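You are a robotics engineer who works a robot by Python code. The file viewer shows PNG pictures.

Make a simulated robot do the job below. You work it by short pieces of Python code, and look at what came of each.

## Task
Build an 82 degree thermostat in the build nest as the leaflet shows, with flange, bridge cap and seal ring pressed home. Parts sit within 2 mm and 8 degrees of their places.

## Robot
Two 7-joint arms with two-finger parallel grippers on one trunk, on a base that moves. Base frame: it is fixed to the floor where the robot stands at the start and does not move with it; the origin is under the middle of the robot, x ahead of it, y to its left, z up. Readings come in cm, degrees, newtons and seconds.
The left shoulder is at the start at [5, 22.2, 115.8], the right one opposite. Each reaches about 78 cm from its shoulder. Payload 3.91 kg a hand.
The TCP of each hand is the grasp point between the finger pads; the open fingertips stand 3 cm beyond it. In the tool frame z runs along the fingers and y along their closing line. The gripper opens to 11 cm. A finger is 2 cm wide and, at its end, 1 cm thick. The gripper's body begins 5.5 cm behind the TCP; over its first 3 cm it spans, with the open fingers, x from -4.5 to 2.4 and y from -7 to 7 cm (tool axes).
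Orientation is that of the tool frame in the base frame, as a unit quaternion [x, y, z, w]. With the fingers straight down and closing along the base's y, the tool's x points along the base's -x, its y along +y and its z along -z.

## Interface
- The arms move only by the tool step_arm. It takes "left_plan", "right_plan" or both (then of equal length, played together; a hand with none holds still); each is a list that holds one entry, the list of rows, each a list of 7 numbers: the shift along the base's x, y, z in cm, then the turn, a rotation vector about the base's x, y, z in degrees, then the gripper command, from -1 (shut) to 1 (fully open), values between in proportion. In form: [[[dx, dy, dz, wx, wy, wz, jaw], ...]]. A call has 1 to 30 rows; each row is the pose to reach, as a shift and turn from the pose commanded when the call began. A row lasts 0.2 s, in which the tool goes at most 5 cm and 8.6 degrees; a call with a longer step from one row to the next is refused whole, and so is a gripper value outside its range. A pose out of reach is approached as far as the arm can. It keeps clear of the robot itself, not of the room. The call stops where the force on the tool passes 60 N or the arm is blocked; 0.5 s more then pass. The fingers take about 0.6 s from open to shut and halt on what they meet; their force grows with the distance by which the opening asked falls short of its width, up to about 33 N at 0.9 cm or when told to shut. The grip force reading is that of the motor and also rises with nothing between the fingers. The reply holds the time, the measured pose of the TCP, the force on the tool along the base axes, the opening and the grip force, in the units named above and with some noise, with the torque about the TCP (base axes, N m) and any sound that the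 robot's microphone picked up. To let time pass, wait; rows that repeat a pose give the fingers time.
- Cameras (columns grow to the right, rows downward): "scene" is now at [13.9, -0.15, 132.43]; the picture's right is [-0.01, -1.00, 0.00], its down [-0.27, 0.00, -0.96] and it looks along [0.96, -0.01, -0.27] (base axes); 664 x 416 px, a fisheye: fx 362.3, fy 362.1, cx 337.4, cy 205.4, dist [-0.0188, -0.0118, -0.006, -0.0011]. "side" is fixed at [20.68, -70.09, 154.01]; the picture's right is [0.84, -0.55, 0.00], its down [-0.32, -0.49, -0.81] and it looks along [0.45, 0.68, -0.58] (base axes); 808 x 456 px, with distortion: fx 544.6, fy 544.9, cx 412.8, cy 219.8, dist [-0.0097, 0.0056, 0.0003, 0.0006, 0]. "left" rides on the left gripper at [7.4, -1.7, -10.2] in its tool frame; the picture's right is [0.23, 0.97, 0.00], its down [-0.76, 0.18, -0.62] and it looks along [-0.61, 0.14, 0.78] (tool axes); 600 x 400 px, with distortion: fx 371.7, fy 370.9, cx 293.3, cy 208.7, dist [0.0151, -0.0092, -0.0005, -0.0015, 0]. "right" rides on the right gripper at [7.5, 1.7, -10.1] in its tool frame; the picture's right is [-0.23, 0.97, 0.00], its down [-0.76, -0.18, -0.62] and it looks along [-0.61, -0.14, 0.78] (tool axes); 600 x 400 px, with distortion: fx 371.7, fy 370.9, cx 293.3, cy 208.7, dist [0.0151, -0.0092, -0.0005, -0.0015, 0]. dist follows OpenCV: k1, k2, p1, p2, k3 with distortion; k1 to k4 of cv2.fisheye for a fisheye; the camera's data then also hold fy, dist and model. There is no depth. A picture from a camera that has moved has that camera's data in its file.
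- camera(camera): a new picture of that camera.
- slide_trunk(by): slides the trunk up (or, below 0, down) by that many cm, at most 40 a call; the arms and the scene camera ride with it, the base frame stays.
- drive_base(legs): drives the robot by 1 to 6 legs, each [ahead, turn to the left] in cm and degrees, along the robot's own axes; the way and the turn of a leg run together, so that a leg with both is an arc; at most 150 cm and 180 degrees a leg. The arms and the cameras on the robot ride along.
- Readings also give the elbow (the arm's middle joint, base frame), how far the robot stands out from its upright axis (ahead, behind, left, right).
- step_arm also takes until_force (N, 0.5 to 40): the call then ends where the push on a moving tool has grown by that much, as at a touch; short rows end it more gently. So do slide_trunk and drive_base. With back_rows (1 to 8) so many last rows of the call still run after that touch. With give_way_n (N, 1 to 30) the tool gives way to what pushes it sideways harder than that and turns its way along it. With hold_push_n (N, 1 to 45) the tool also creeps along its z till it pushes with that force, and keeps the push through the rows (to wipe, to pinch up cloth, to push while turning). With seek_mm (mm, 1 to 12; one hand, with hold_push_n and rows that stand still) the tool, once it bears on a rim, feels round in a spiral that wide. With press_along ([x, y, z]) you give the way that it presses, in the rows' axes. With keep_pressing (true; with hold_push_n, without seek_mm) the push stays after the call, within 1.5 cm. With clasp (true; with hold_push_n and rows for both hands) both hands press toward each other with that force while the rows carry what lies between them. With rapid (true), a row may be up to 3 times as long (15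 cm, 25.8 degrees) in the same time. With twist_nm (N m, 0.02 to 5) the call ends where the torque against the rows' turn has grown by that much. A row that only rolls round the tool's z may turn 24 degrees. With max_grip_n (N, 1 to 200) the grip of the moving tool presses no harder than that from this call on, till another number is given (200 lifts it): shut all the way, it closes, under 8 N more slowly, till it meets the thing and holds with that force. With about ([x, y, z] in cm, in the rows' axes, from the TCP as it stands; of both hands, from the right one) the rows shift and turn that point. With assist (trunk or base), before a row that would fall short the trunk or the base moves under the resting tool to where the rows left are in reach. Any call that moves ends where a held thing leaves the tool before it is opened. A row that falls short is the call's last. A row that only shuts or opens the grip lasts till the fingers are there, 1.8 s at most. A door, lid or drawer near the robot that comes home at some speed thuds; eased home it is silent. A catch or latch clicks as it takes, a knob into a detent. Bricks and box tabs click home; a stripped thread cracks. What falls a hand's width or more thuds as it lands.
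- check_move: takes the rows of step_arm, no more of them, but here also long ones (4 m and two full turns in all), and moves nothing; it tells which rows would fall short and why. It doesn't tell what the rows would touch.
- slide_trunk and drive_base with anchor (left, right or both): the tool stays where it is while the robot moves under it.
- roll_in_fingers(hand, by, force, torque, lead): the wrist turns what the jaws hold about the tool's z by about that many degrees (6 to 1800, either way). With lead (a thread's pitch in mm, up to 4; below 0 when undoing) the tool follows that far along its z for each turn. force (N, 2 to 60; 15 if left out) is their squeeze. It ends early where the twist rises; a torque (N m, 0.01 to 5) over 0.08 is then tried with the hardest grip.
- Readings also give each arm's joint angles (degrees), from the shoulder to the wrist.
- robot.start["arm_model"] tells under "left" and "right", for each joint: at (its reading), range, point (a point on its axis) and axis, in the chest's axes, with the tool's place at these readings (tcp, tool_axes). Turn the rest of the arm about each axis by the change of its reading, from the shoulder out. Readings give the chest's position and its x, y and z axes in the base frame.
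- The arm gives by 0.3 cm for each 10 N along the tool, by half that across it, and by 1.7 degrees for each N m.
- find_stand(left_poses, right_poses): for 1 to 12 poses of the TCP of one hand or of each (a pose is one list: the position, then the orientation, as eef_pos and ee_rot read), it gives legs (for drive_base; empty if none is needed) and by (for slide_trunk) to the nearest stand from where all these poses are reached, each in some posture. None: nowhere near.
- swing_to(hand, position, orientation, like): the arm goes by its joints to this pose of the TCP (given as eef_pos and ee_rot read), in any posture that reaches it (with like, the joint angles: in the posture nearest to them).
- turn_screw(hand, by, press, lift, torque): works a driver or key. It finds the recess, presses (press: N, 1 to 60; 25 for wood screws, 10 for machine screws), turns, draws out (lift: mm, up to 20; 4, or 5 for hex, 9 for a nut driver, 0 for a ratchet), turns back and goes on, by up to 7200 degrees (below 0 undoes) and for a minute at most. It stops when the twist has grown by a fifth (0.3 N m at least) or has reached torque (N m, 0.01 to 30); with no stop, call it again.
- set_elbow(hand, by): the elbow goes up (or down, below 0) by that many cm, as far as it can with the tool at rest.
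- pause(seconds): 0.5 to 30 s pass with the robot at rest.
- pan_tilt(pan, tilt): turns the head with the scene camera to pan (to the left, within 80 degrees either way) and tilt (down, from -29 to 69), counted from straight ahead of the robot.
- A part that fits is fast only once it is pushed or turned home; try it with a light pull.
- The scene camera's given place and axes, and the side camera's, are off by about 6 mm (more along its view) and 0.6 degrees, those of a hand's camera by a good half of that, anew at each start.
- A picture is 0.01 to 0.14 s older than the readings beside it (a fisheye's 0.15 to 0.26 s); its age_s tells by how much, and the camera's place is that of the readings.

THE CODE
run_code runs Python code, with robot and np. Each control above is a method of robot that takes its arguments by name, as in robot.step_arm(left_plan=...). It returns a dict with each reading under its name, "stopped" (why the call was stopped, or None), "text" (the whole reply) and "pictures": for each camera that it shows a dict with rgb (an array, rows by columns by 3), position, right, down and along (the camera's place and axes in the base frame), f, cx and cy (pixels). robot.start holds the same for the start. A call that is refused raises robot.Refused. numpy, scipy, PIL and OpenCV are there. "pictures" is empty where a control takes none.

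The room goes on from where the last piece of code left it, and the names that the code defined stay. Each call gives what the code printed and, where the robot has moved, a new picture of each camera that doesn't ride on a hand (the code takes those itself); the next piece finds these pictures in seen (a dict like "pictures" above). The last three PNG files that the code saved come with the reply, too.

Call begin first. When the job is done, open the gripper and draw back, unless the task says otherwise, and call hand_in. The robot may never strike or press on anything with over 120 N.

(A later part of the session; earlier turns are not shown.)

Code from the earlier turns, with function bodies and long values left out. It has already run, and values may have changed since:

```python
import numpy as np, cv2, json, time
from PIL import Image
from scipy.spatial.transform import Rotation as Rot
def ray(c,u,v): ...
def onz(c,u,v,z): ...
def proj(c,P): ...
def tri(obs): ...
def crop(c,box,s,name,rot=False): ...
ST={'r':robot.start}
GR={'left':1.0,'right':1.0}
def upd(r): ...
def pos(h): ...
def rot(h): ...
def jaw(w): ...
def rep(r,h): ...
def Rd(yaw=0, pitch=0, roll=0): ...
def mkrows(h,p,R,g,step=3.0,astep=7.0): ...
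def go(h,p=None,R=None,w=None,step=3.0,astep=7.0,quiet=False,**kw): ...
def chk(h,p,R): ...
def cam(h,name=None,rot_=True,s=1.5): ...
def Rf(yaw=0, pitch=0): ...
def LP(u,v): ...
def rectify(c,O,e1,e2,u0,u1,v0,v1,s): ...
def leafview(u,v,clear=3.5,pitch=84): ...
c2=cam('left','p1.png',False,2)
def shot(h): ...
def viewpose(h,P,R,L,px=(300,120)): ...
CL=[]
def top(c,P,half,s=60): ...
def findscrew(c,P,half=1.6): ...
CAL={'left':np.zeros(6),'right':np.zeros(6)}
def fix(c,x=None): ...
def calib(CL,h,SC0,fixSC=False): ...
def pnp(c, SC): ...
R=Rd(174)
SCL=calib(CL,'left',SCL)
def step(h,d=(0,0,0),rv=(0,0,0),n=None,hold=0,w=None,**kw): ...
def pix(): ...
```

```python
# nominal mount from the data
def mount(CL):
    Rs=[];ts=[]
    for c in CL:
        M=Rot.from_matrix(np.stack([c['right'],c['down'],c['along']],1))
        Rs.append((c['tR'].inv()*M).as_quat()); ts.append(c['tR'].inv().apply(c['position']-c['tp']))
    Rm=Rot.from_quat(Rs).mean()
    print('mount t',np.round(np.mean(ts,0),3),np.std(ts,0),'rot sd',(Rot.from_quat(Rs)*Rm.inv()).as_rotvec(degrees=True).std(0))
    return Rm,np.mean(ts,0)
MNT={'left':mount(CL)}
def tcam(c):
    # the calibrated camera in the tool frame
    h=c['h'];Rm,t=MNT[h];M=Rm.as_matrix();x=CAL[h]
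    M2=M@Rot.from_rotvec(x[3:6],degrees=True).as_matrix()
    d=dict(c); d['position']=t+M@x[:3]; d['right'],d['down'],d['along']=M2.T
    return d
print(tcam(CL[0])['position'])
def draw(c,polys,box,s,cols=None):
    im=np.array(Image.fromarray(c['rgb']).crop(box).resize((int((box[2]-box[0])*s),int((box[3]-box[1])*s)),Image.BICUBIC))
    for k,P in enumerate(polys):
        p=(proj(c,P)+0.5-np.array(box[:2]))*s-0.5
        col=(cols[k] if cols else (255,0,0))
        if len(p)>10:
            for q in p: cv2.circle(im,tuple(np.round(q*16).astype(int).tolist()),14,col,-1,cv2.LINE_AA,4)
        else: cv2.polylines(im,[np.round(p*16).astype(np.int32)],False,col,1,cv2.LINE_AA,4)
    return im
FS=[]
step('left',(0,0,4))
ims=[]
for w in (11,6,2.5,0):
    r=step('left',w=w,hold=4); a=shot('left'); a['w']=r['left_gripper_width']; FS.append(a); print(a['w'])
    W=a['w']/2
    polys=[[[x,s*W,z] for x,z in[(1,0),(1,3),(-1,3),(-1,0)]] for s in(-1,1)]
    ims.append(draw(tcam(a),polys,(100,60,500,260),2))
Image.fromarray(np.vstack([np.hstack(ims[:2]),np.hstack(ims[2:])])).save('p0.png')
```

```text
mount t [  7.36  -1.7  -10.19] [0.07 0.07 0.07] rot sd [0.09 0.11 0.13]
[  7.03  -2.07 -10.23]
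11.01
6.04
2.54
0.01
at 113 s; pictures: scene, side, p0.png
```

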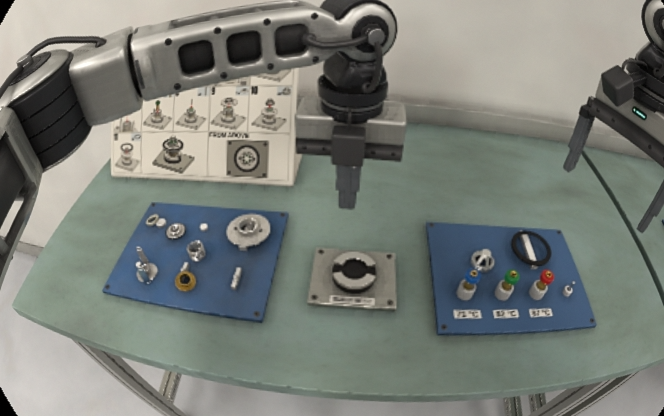

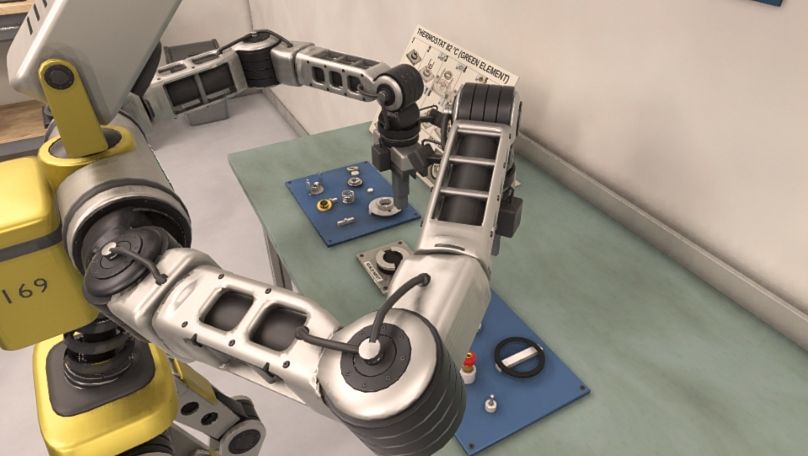

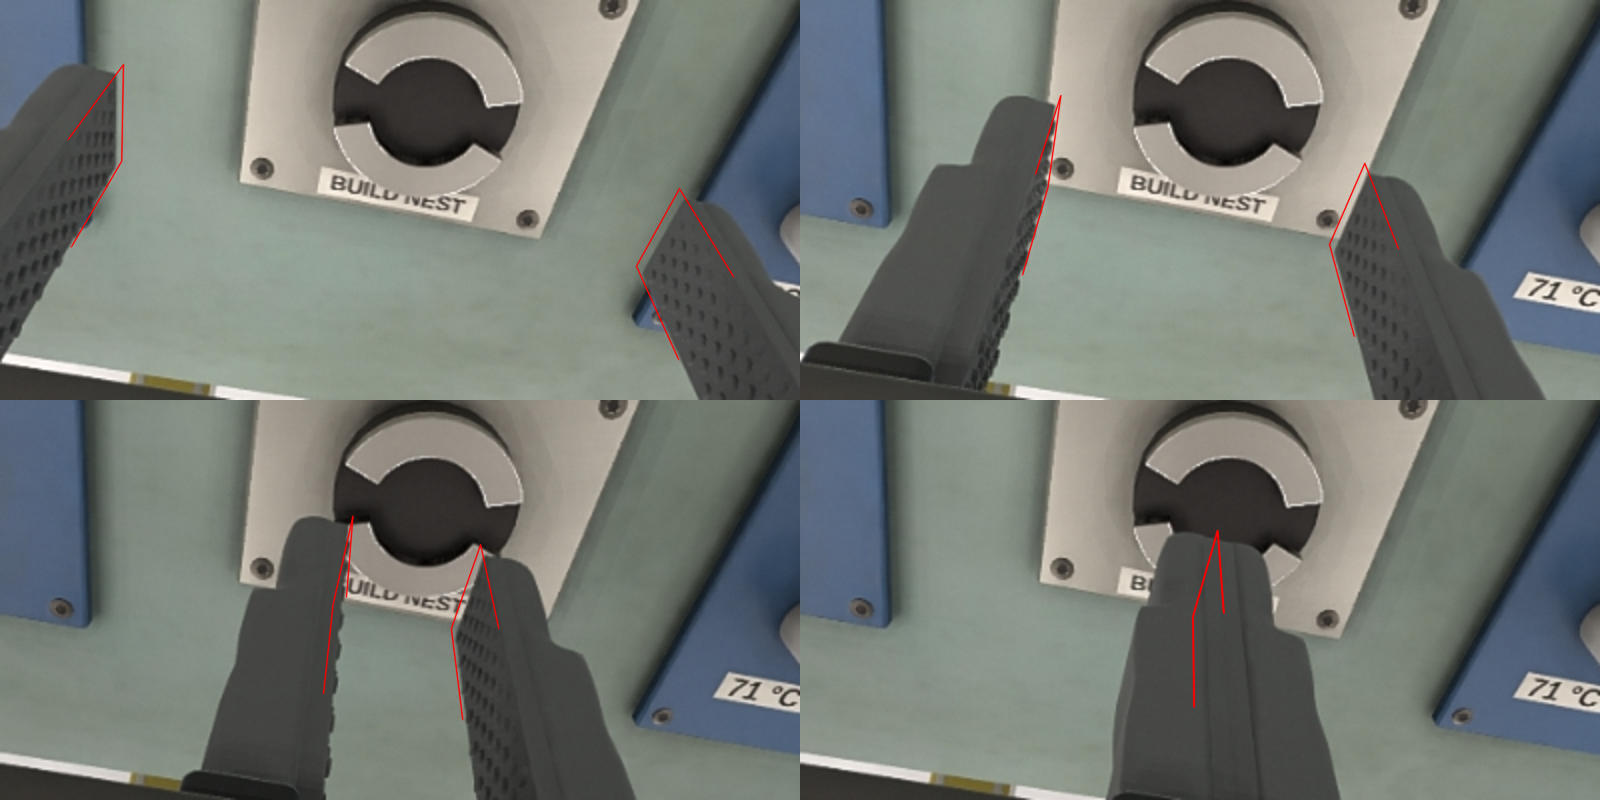

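```python
c2['h']='left'; cf=fix(c2)
PP={}
for n,(u,v,z) in dict(ring=(76,10,89.0),valve=(192,68,89.2),flange=(425,86,89.8),spring=(279,150,88.7),seat=(266,216,88.8),frame=(163,188,88.8)).items():
    PP[n]=onz(cf,u,v,z); print(n,PP[n])
TL=[]
go('left',[63,12,104],Rd(174),w=11)
def look(h,P,R,L,px=(300,110),minz=None,store=None):
    p=viewpose(h,P,R,L,px)
    low=min((p+R.apply([x,y,3]))[2] for x in(-1,1) for y in(-6.5,6.5))
    if minz and low<minz: print('too low',low); return None
    t=chk(h,p,R)
    if 'every' not in t: print(p,t); return None
    r=go(h,p,R,quiet=True); upd(robot.pause(seconds=0.5)); a=shot(h)
    if store is not None: store.append(a)
    print(np.round(p,1),'low',round(low,1),'elbow',ST['r'][h+'_elbow'],ST['r'][h+'_joint angles'])
    return a
for P,R,L in [(PP['flange'],Rd(174),20.5),((PP['ring']+PP['valve'])/2,Rd(174),20),((PP['seat']+PP['spring'])/2,Rd(174),21),(PP['frame']+[0,0,1],Rd(174),21),(PP['frame']+[0,0,1],Rd(90),21),((PP['seat']+PP['spring'])/2,Rd(90),21),((PP['ring']+PP['valve'])/2,Rd(90),21),(PP['flange'],Rd(90),20.5)]:
    look('left',P,R,L,minz=93.5,store=TL)
def sheet(cs,name,box=(130,0,470,230),s=2.2,cols=2):
    ims=[draw(c,[],box,s) for c in cs]
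    while len(ims)%cols: ims.append(ims[0]*0)
    Image.fromarray(np.vstack([np.hstack(ims[i:i+cols]) for i in range(0,len(ims),cols)])).save(name)
sheet(TL[:4],'p0.png'); sheet(TL[4:],'p1.png')
```

```text
ring [70.03 31.49 89.  ]
valve [67.91 25.76 89.2 ]
flange [68.71 12.86 89.8 ]
spring [63.12 20.48 88.7 ]
seat [57.52 20.89 88.8 ]
frame [59.18 28.24 88.8 ]
left p [ 62.89  11.8  103.75] rv [  0.   -0.1 174.2] F [-1.2, -0.4, -0.3] M [0.02, 0.01, -0.03] w 10.99 g 0.2 stop None
[69.4 13.3 98.3] low 95.3 elbow [48.73, 33.55, 118.41] [91.5, 26.0, -93.3, 73.8, -88.0, 87.9, 41.5]
[69.4 29.  97.2] low 94.2 elbow [43.43, 42.08, 117.61] [89.8, 45.7, -93.1, 76.4, -89.4, 86.8, 24.9]
[61.2 21.1 97.8] low 94.8 elbow [42.4, 43.13, 117.77] [90.2, 48.4, -92.5, 102.1, -90.4, 87.7, 47.9]
[60.  28.7 98.8] low 95.8 elbow [37.96, 47.03, 118.15] [90.7, 60.1, -91.2, 103.4, -89.8, 89.4, 37.6]
[59.7 27.4 98.8] low 95.8 elbow [38.0, 46.51, 117.66] [88.7, 59.3, -88.4, 105.4, -90.6, 90.6, -44.0]
[60.8 19.9 97.8] low 94.8 elbow [43.08, 42.5, 116.97] [87.0, 47.0, -88.4, 102.7, -92.2, 89.8, -34.4]
[69.5 27.8 98.1] low 95.1 elbow [44.06, 41.67, 117.09] [87.4, 44.1, -87.4, 75.7, -91.8, 90.4, -58.2]
[69.2 12.3 98.3] low 95.3 elbow [48.86, 32.52, 116.81] [87.6, 24.6, -87.0, 73.9, -92.4, 91.4, -40.6]
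at 130 s; pictures: scene, side, p0.png, p1.png
```

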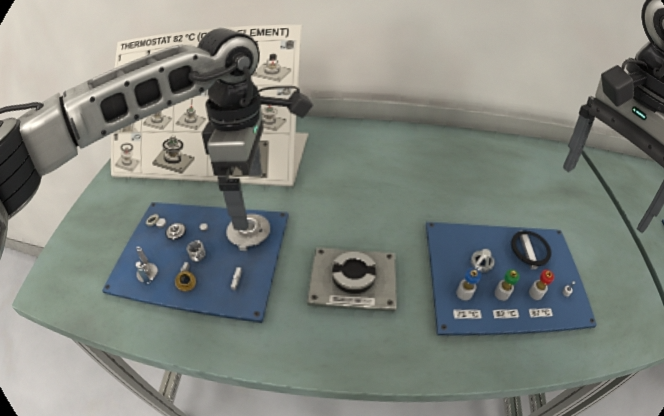

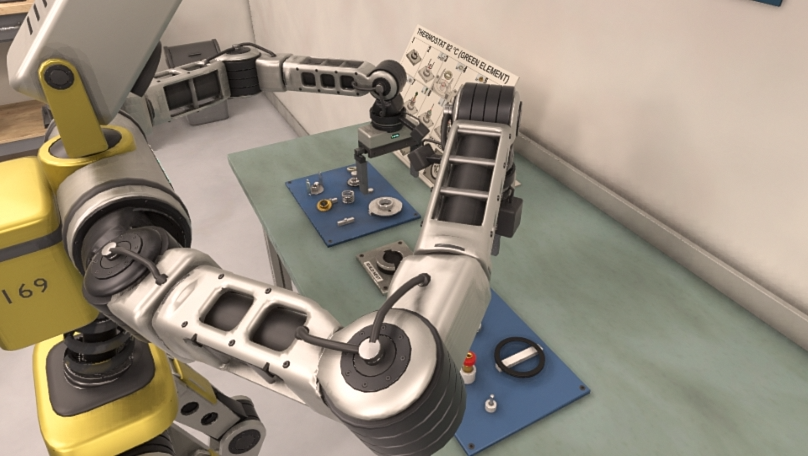

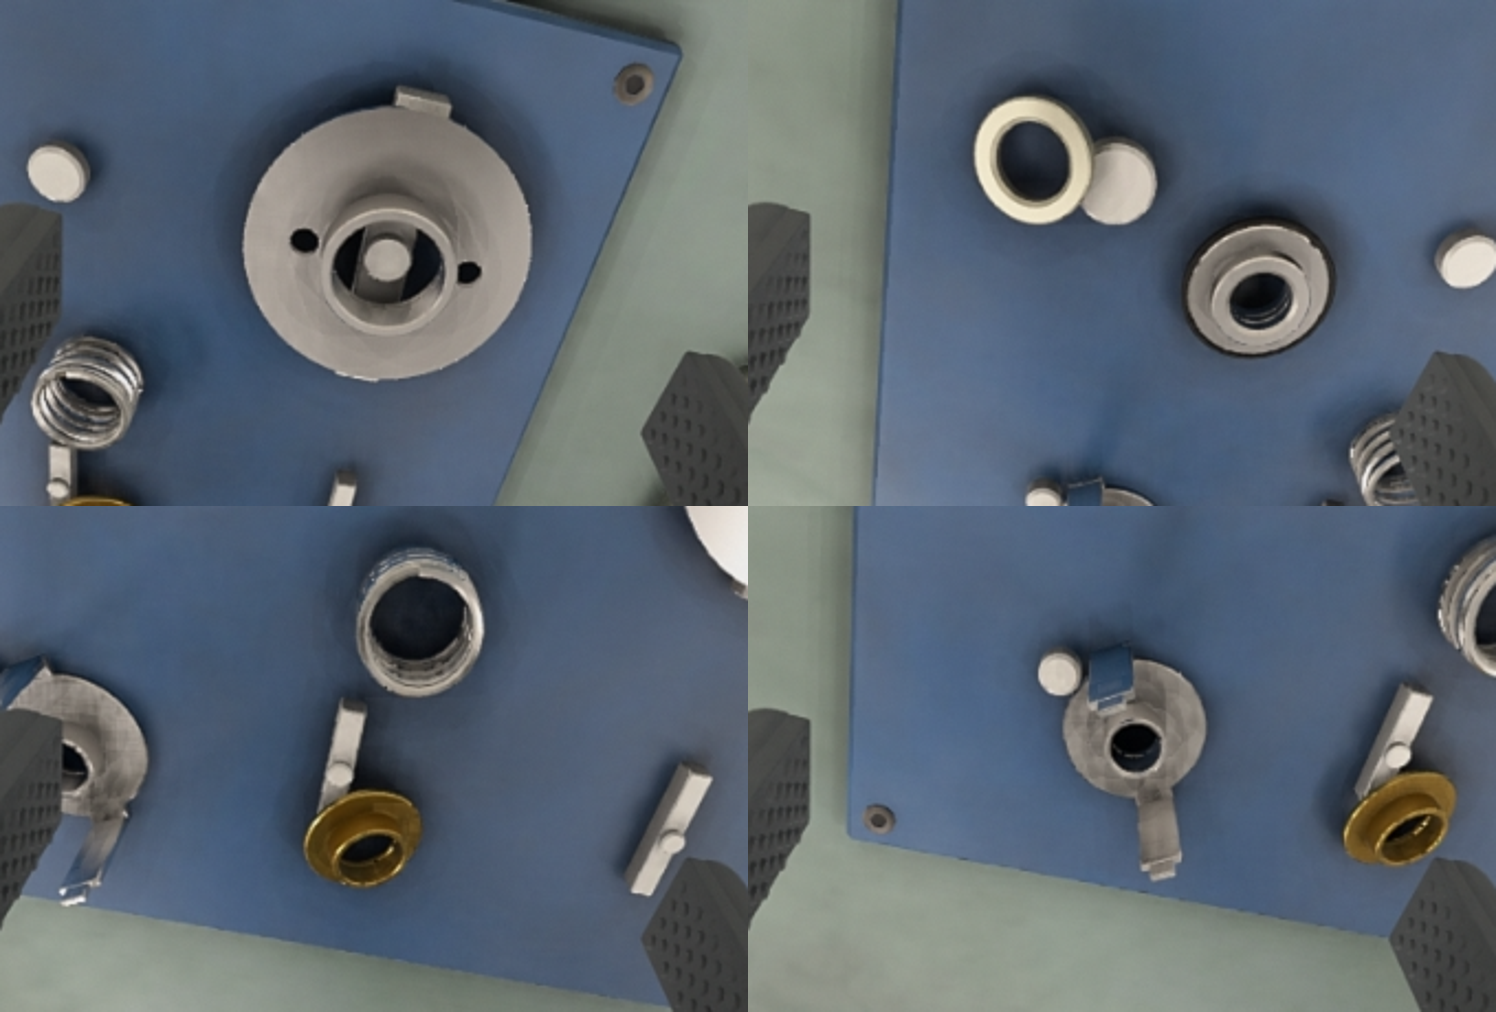

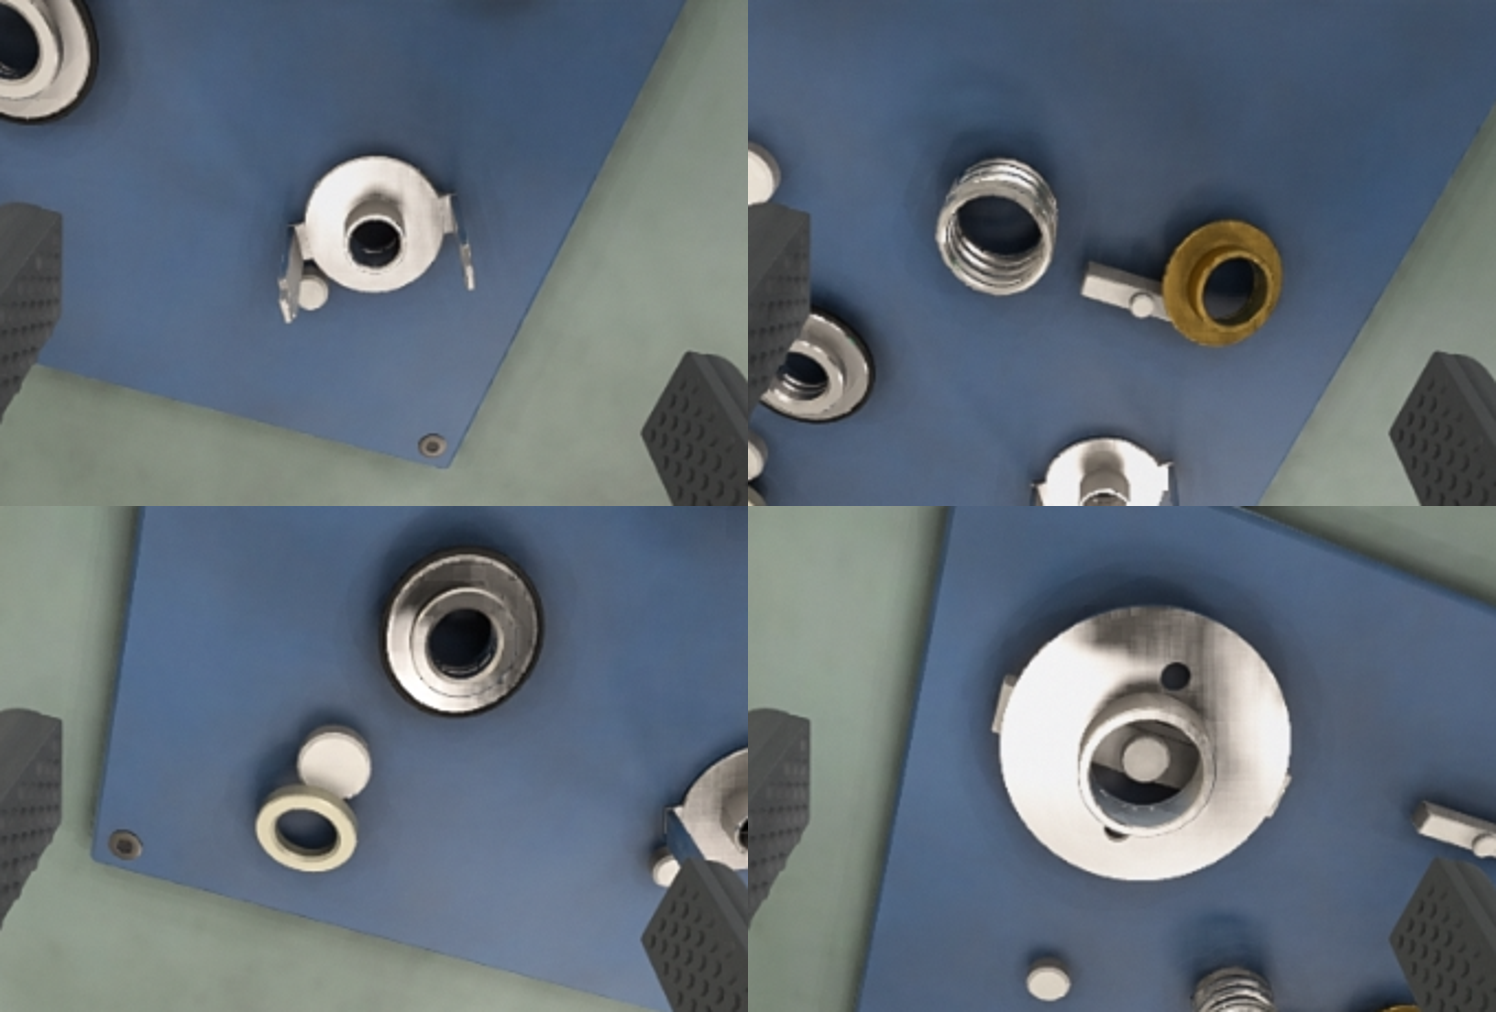

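```python
go('left',[62,18,103],Rd(60))
for P,R,L,px in [([58.5,24,89.5],Rd(90,30),24,(300,120)),([69,29,89],Rd(90,28),23,(300,110)),([69,29,89],Rd(30,25),24,(300,110)),([59,24,89],Rd(25,25),25,(300,110))]:
    look('left',P,R,L,px,minz=93.5,store=TL)
sheet(TL[8:],'p0.png',(150,30,450,210),2.6)
```

```text
left p [ 61.71  18.05 103.  ] rv [-0.7  0.1 59.9] F [-0.1, -0.5, 0.5] M [0.02, 0.02, 0.03] w 10.99 g 0.1 stop None
[59.5 16.1 98.2] low 95.1 elbow [48.62, 31.8, 122.91] [103.4, 22.8, -111.7, 97.7, -88.9, 101.2, -18.3]
[69.7 22.5 97.8] low 94.7 elbow [48.91, 32.43, 121.49] [100.4, 23.4, -112.8, 72.6, -94.0, 95.7, -43.1]
[63.6 24.9 98.8] low 95.7 elbow [40.52, 43.84, 123.12] [109.3, 50.6, -115.9, 114.4, -108.7, 77.1, -83.7]
[52.6 20.  99.5] low 96.3 elbow [40.44, 43.91, 124.02] [111.3, 50.4, -114.3, 137.7, -110.3, 84.3, -66.1]
at 140 s; pictures: scene, side, p0.png
```

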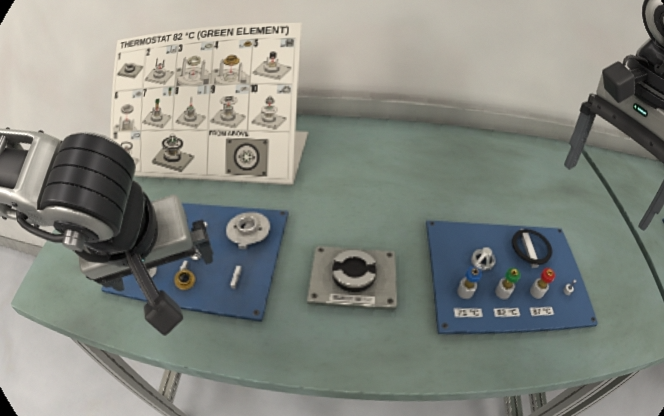

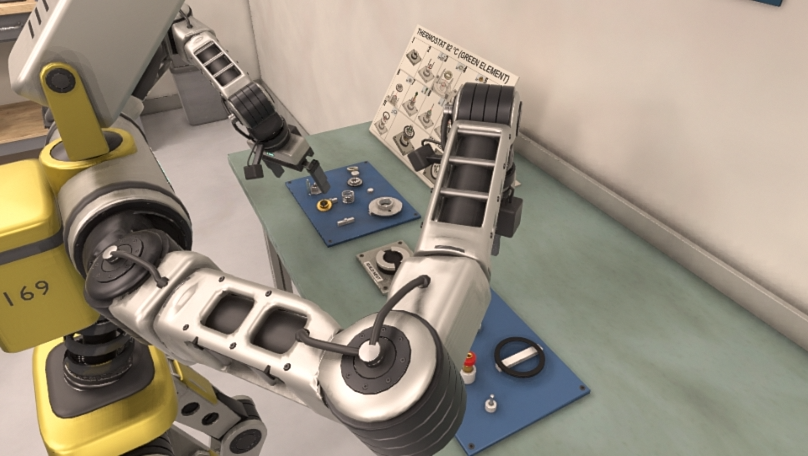

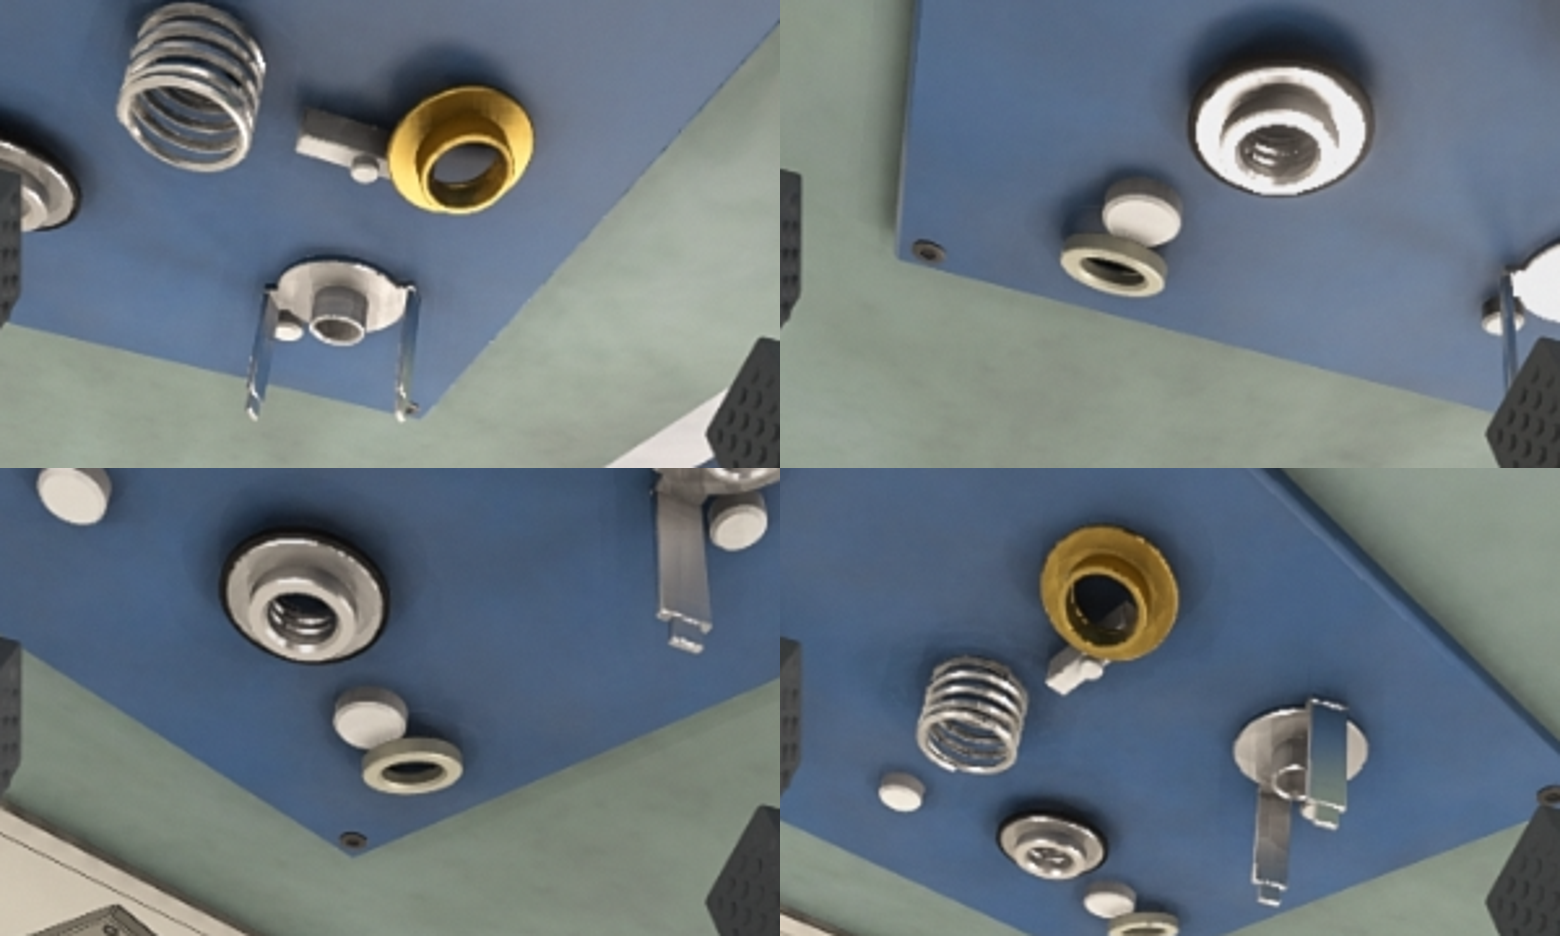

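```python
go('left',[58,32,108],Rd(90))
CR=[]
go('right',[62,-15,106],Rd(-120))
go('right',[62,-8,104],Rd(-180))
for yaw,pit,rol,L,px in [(-186,0,0,27,(300,120)),(-186,0,0,22,(300,120)),(-186,0,0,25,(200,70)),(-186,0,0,25,(400,70)),(-186,-30,0,26,(300,120)),(-186,0,22,26,(300,120)),(-225,0,0,26,(300,120)),(-140,0,0,26,(300,120)),(-140,0,-22,26,(300,120)),(-96,0,0,24,(300,130)),(-96,0,0,27,(200,90)),(-96,0,0,27,(400,90)),(-96,-25,0,26,(300,120)),(-96,20,0,26,(300,120)),(-50,0,0,26,(300,120))]:
    look('right',[60.25,-3.4,89],Rd(yaw,pit,rol),L,px,minz=93.5,store=CR)
go('right',[60,-18,104],Rd(-90))
SCR=calib(CR,'right',SCL)
MNT['right']=mount(CR)
```

```text
left p [ 57.92  32.04 108.01] rv [-0.1  0.2 90.2] F [-0.2, 0.1, 0.1] M [-0.03, -0.02, 0.03] w 10.99 g 0.0 stop None
right p [ 61.94 -15.3  105.84] rv [   0.3   -0.  -120.3] F [-0.2, 0.8, -0.5] M [-0.04, -0.01, -0.02] w 11.0 g 0.1 stop None
right p [ 61.98  -7.92 104.34] rv [  -0.2    0.1 -179.9] F [-0.1, 0.2, -0.1] M [0.02, -0.02, 0.04] w 11.0 g 0.1 stop None
[ 64.1  -4.2 103.3] low 100.3 elbow [49.38, -28.76, 123.99] [103.8, 16.6, -100.6, 81.6, -76.1, 85.7, 68.9]
[62.  -3.6 98.8] low 95.8 elbow [49.68, -29.14, 122.11] [100.3, 17.5, -102.9, 87.9, -79.8, 80.8, 74.2]
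[ 58.3  -8.8 102. ] low 99.0 elbow [47.23, -34.81, 124.48] [106.3, 28.8, -102.4, 102.4, -77.0, 82.9, 77.0]
[ 62.3   2.8 101.8] low 98.8 elbow [50.29, -23.56, 123.1] [102.3, 6.2, -100.4, 77.6, -76.0, 83.7, 75.5]
[ 56.5  -3.3 102.3] low 99.2 elbow [48.08, -29.17, 128.6] [114.0, 17.2, -109.6, 120.3, -105.5, 77.4, 111.3]
[ 64.2   0.9 101.5] low 96.3 elbow [49.9, -16.48, 123.37] [103.1, -7.8, -108.8, 57.8, -76.0, 100.8, 67.4]
[ 62.5  -6.1 102.4] low 99.4 elbow [48.49, -30.63, 125.76] [107.4, 20.4, -106.2, 89.1, -73.7, 81.1, 109.8]
[ 63.1  -1.4 102.4] low 99.4 elbow [49.93, -27.09, 123.08] [101.5, 12.9, -98.5, 81.0, -77.7, 86.4, 26.5]
[ 66.3  -5.2 101.3] low 96.1 elbow [49.63, -30.37, 118.66] [92.4, 19.7, -91.4, 67.1, -65.8, 87.6, 6.6]
[ 60.9  -0.3 100.3] low 97.3 elbow [50.28, -27.42, 121.41] [98.0, 13.5, -97.2, 87.1, -82.1, 84.7, -11.2]
[ 66.7  -3.8 103.4] low 100.4 elbow [50.1, -27.46, 122.18] [99.7, 13.6, -95.7, 72.8, -79.9, 89.9, -25.2]
[ 54.    0.5 103.2] low 100.2 elbow [49.86, -27.95, 123.62] [101.5, 14.8, -93.9, 101.2, -79.1, 87.2, 1.7]
[ 60.3  -6.  102.6] low 99.5 elbow [45.55, -39.08, 118.14] [91.8, 38.4, -88.3, 103.8, -79.7, 68.8, -20.2]
[ 61.4   4.3 100.4] low 97.2 elbow [49.89, -15.34, 121.59] [98.9, -10.1, -102.4, 60.6, -80.7, 101.7, -15.7]
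[ 58.3  -0.6 102.4] low 99.4 elbow [49.89, -28.33, 122.16] [99.6, 15.4, -93.9, 93.4, -81.1, 88.0, -52.7]
right p [ 59.84 -18.03 104.02] rv [ -0.2   0.3 -90. ] F [-1.1, 1.0, 0.8] M [0.01, -0.01, -0.03] w 11.0 g 0.0 stop None
50 cal [ 0.65  0.85 -0.41  0.63 -0.45 -0.57] rms 0.6788506712696102
[[64.8   1.39 88.94]
 [63.93 -8.79 88.82]
 [55.75 -8.09 88.79]
 [56.64  2.08 88.92]]
0 4 [ 0.19 -0.17] [0.1  0.31]
1 4 [0.97 0.64] [0.2  0.49]
2 2 [-0.52 -0.17] [0.54 0.14]
3 2 [-0.52  0.11] [0.13 0.26]
4 4 [-1.45 -0.17] [0.44 0.55]
5 4 [0.15 0.21] [0.25 0.11]
6 3 [ 0.37 -0.43] [0.16 0.38]
7 3 [0.06 0.07] [0.2  0.05]
8 4 [-0.33 -0.47] [0.65 0.33]
9 4 [-0.47  0.19] [0.35 0.22]
10 3 [-0.63 -0.04] [0.15 0.17]
11 2 [-0.96  0.25] [0.26 0.04]
12 4 [0.53 0.27] [0.3  0.33]
13 4 [ 1.4  -0.72] [0.64 0.17]
14 3 [0.05 0.61] [0.14 0.44]
mount t [  7.47   1.76 -10.03] [0.08 0.1  0.1 ] rot sd [0.08 0.08 0.06]
at 180 s; pictures: scene, side
```

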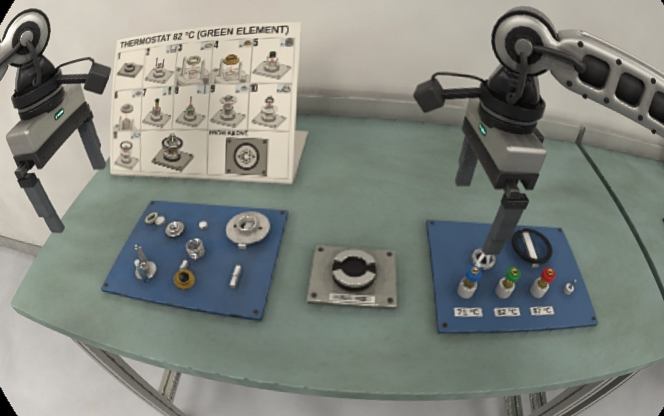

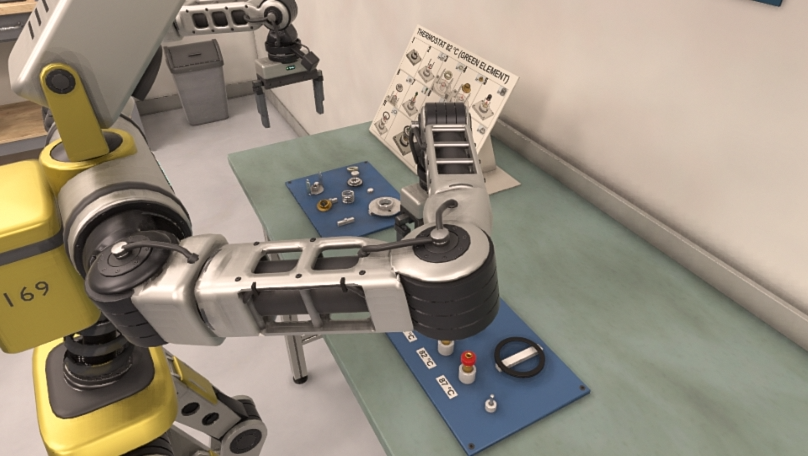

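```python
go('right',[61,-6,103],Rd(-96))
FR=[];ims=[]
for w in (11,6,2.5,0):
    r=step('right',w=w,hold=4); a=shot('right'); a['w']=r['right_gripper_width']; FR.append(a); print(a['w'])
step('right',w=11,hold=2)
def fsheet(F,name):
    ims=[]
    for a in F:
        W=a['w']/2
        polys=[[[x,s*W,z] for x,z in[(1,0),(1,3),(-1,3),(-1,0)]] for s in(-1,1)]
        ims.append(draw(tcam(a),polys,(100,60,500,260),2))
    Image.fromarray(np.vstack([np.hstack(ims[:2]),np.hstack(ims[2:])])).save(name)
fsheet(FR,'p0.png'); print(tcam(FR[0])['position'])
```

```text
right p [ 61.25  -5.91 102.97] rv [ -0.2  -0.4 -96.3] F [0.1, 0.7, 0.7] M [-0.01, 0.01, 0.03] w 11.0 g 0.1 stop None
11.0
5.94
2.44
0.0
[  6.93   2.3  -10.88]
at 188 s; pictures: scene, side, p0.png
```

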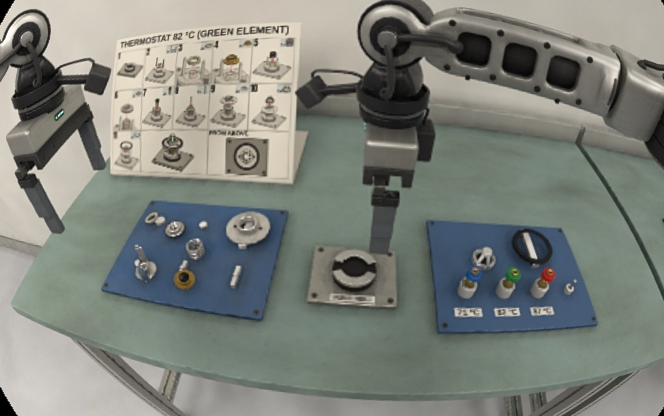

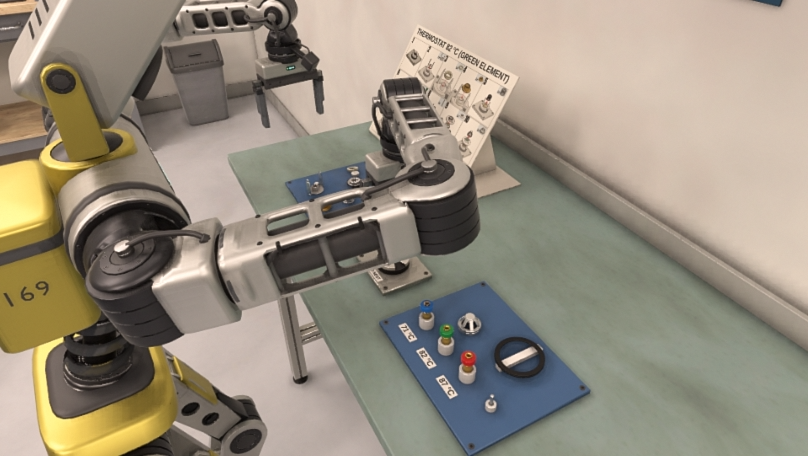

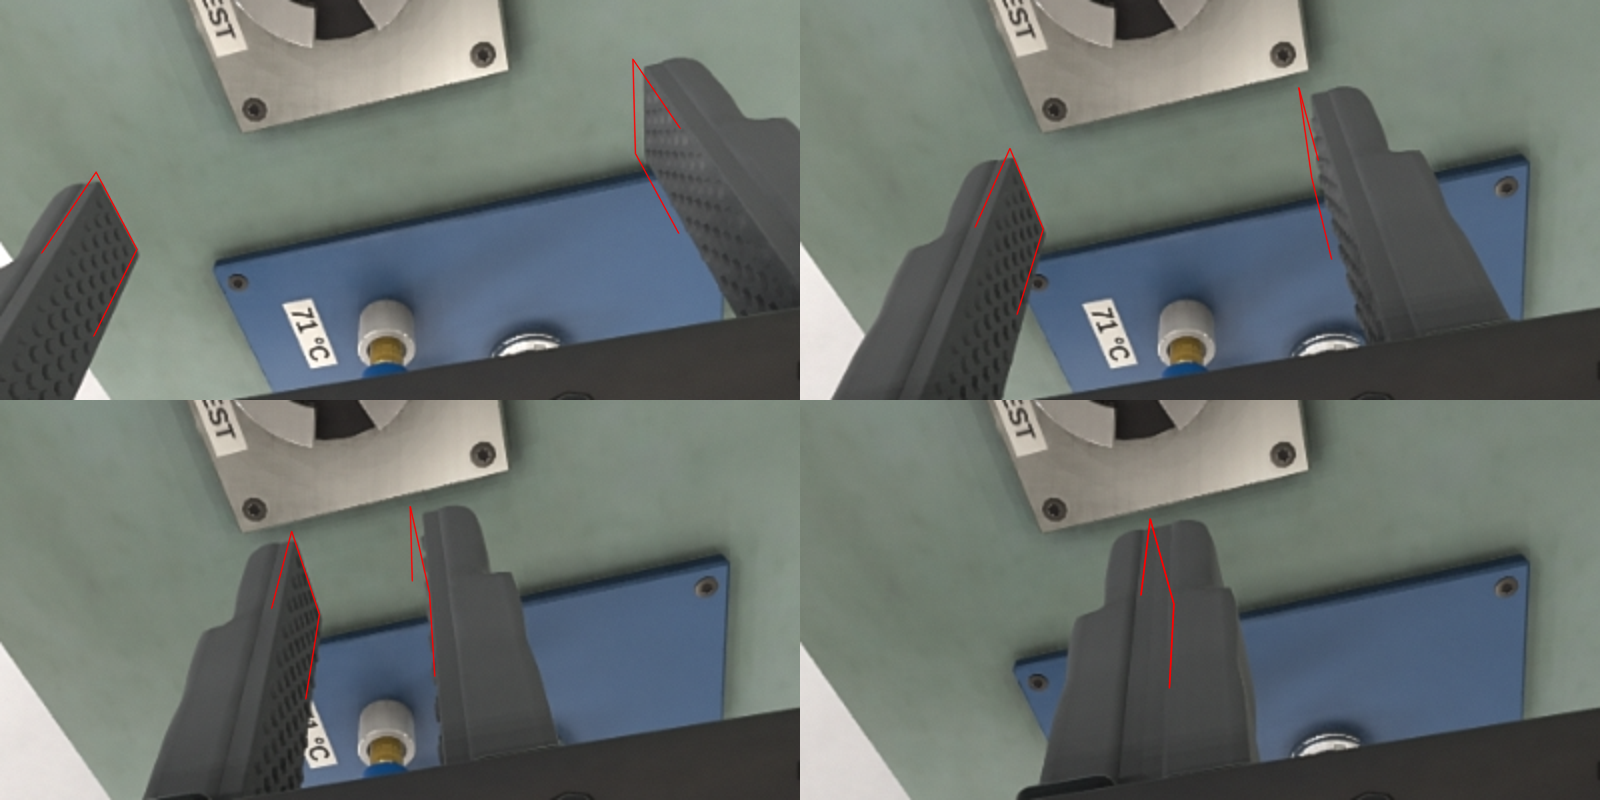

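```python
TRr=[]
go('right',[60,-20,105],Rd(-150))
for P,R,L in [([63,-21.5,90],Rd(-186),21.5),([58,-25,91],Rd(-186),21),([66,-31,89.5],Rd(-186),22),([57,-35,90],Rd(-186),21),([57,-35,90],Rd(-96),21),([66,-31,89.5],Rd(-96),22),([58,-25,91],Rd(-96),21),([63,-21.5,90],Rd(-96),22)]:
    look('right',P,R,L,minz=95,store=TRr)
sheet(TRr[:4],'p0.png'); sheet(TRr[4:],'p1.png')
```

```text
right p [ 59.91 -20.02 105.23] rv [   0.1    0.1 -150. ] F [0.3, -0.1, -0.3] M [-0.01, -0.01, 0.01] w 11.0 g 0.0 stop None
[ 64.1 -21.5  99.6] low 96.6 elbow [43.64, -41.3, 121.49] [100.7, 43.9, -103.3, 93.6, -82.5, 84.0, 54.2]
[ 58.9 -24.9 100.1] low 97.1 elbow [38.9, -45.79, 121.13] [103.0, 56.0, -103.2, 108.1, -84.0, 85.4, 56.9]
[ 67.3 -31.   99.5] low 96.5 elbow [41.49, -43.85, 120.74] [101.0, 49.8, -104.4, 81.4, -82.3, 85.0, 36.2]
[ 57.9 -34.9  99.1] low 96.1 elbow [33.3, -49.32, 119.78] [103.1, 69.8, -105.3, 104.6, -86.4, 86.1, 39.9]
[ 56.9 -34.1  99.1] low 96.1 elbow [32.45, -49.62, 119.75] [102.4, 70.5, -103.7, 108.2, -87.0, 86.8, -46.8]
[ 66.  -29.7  99.5] low 96.5 elbow [41.12, -44.07, 120.52] [100.5, 51.2, -103.3, 85.7, -82.7, 85.3, -50.5]
[ 57.9 -24.1 100.1] low 97.1 elbow [38.96, -45.93, 121.64] [102.7, 55.9, -102.9, 110.5, -84.1, 85.6, -30.9]
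[ 63.  -20.2 100. ] low 97.0 elbow [43.31, -41.3, 121.38] [100.1, 43.4, -101.4, 96.1, -83.2, 85.0, -32.3]
at 206 s; pictures: scene, side, p0.png, p1.png
```

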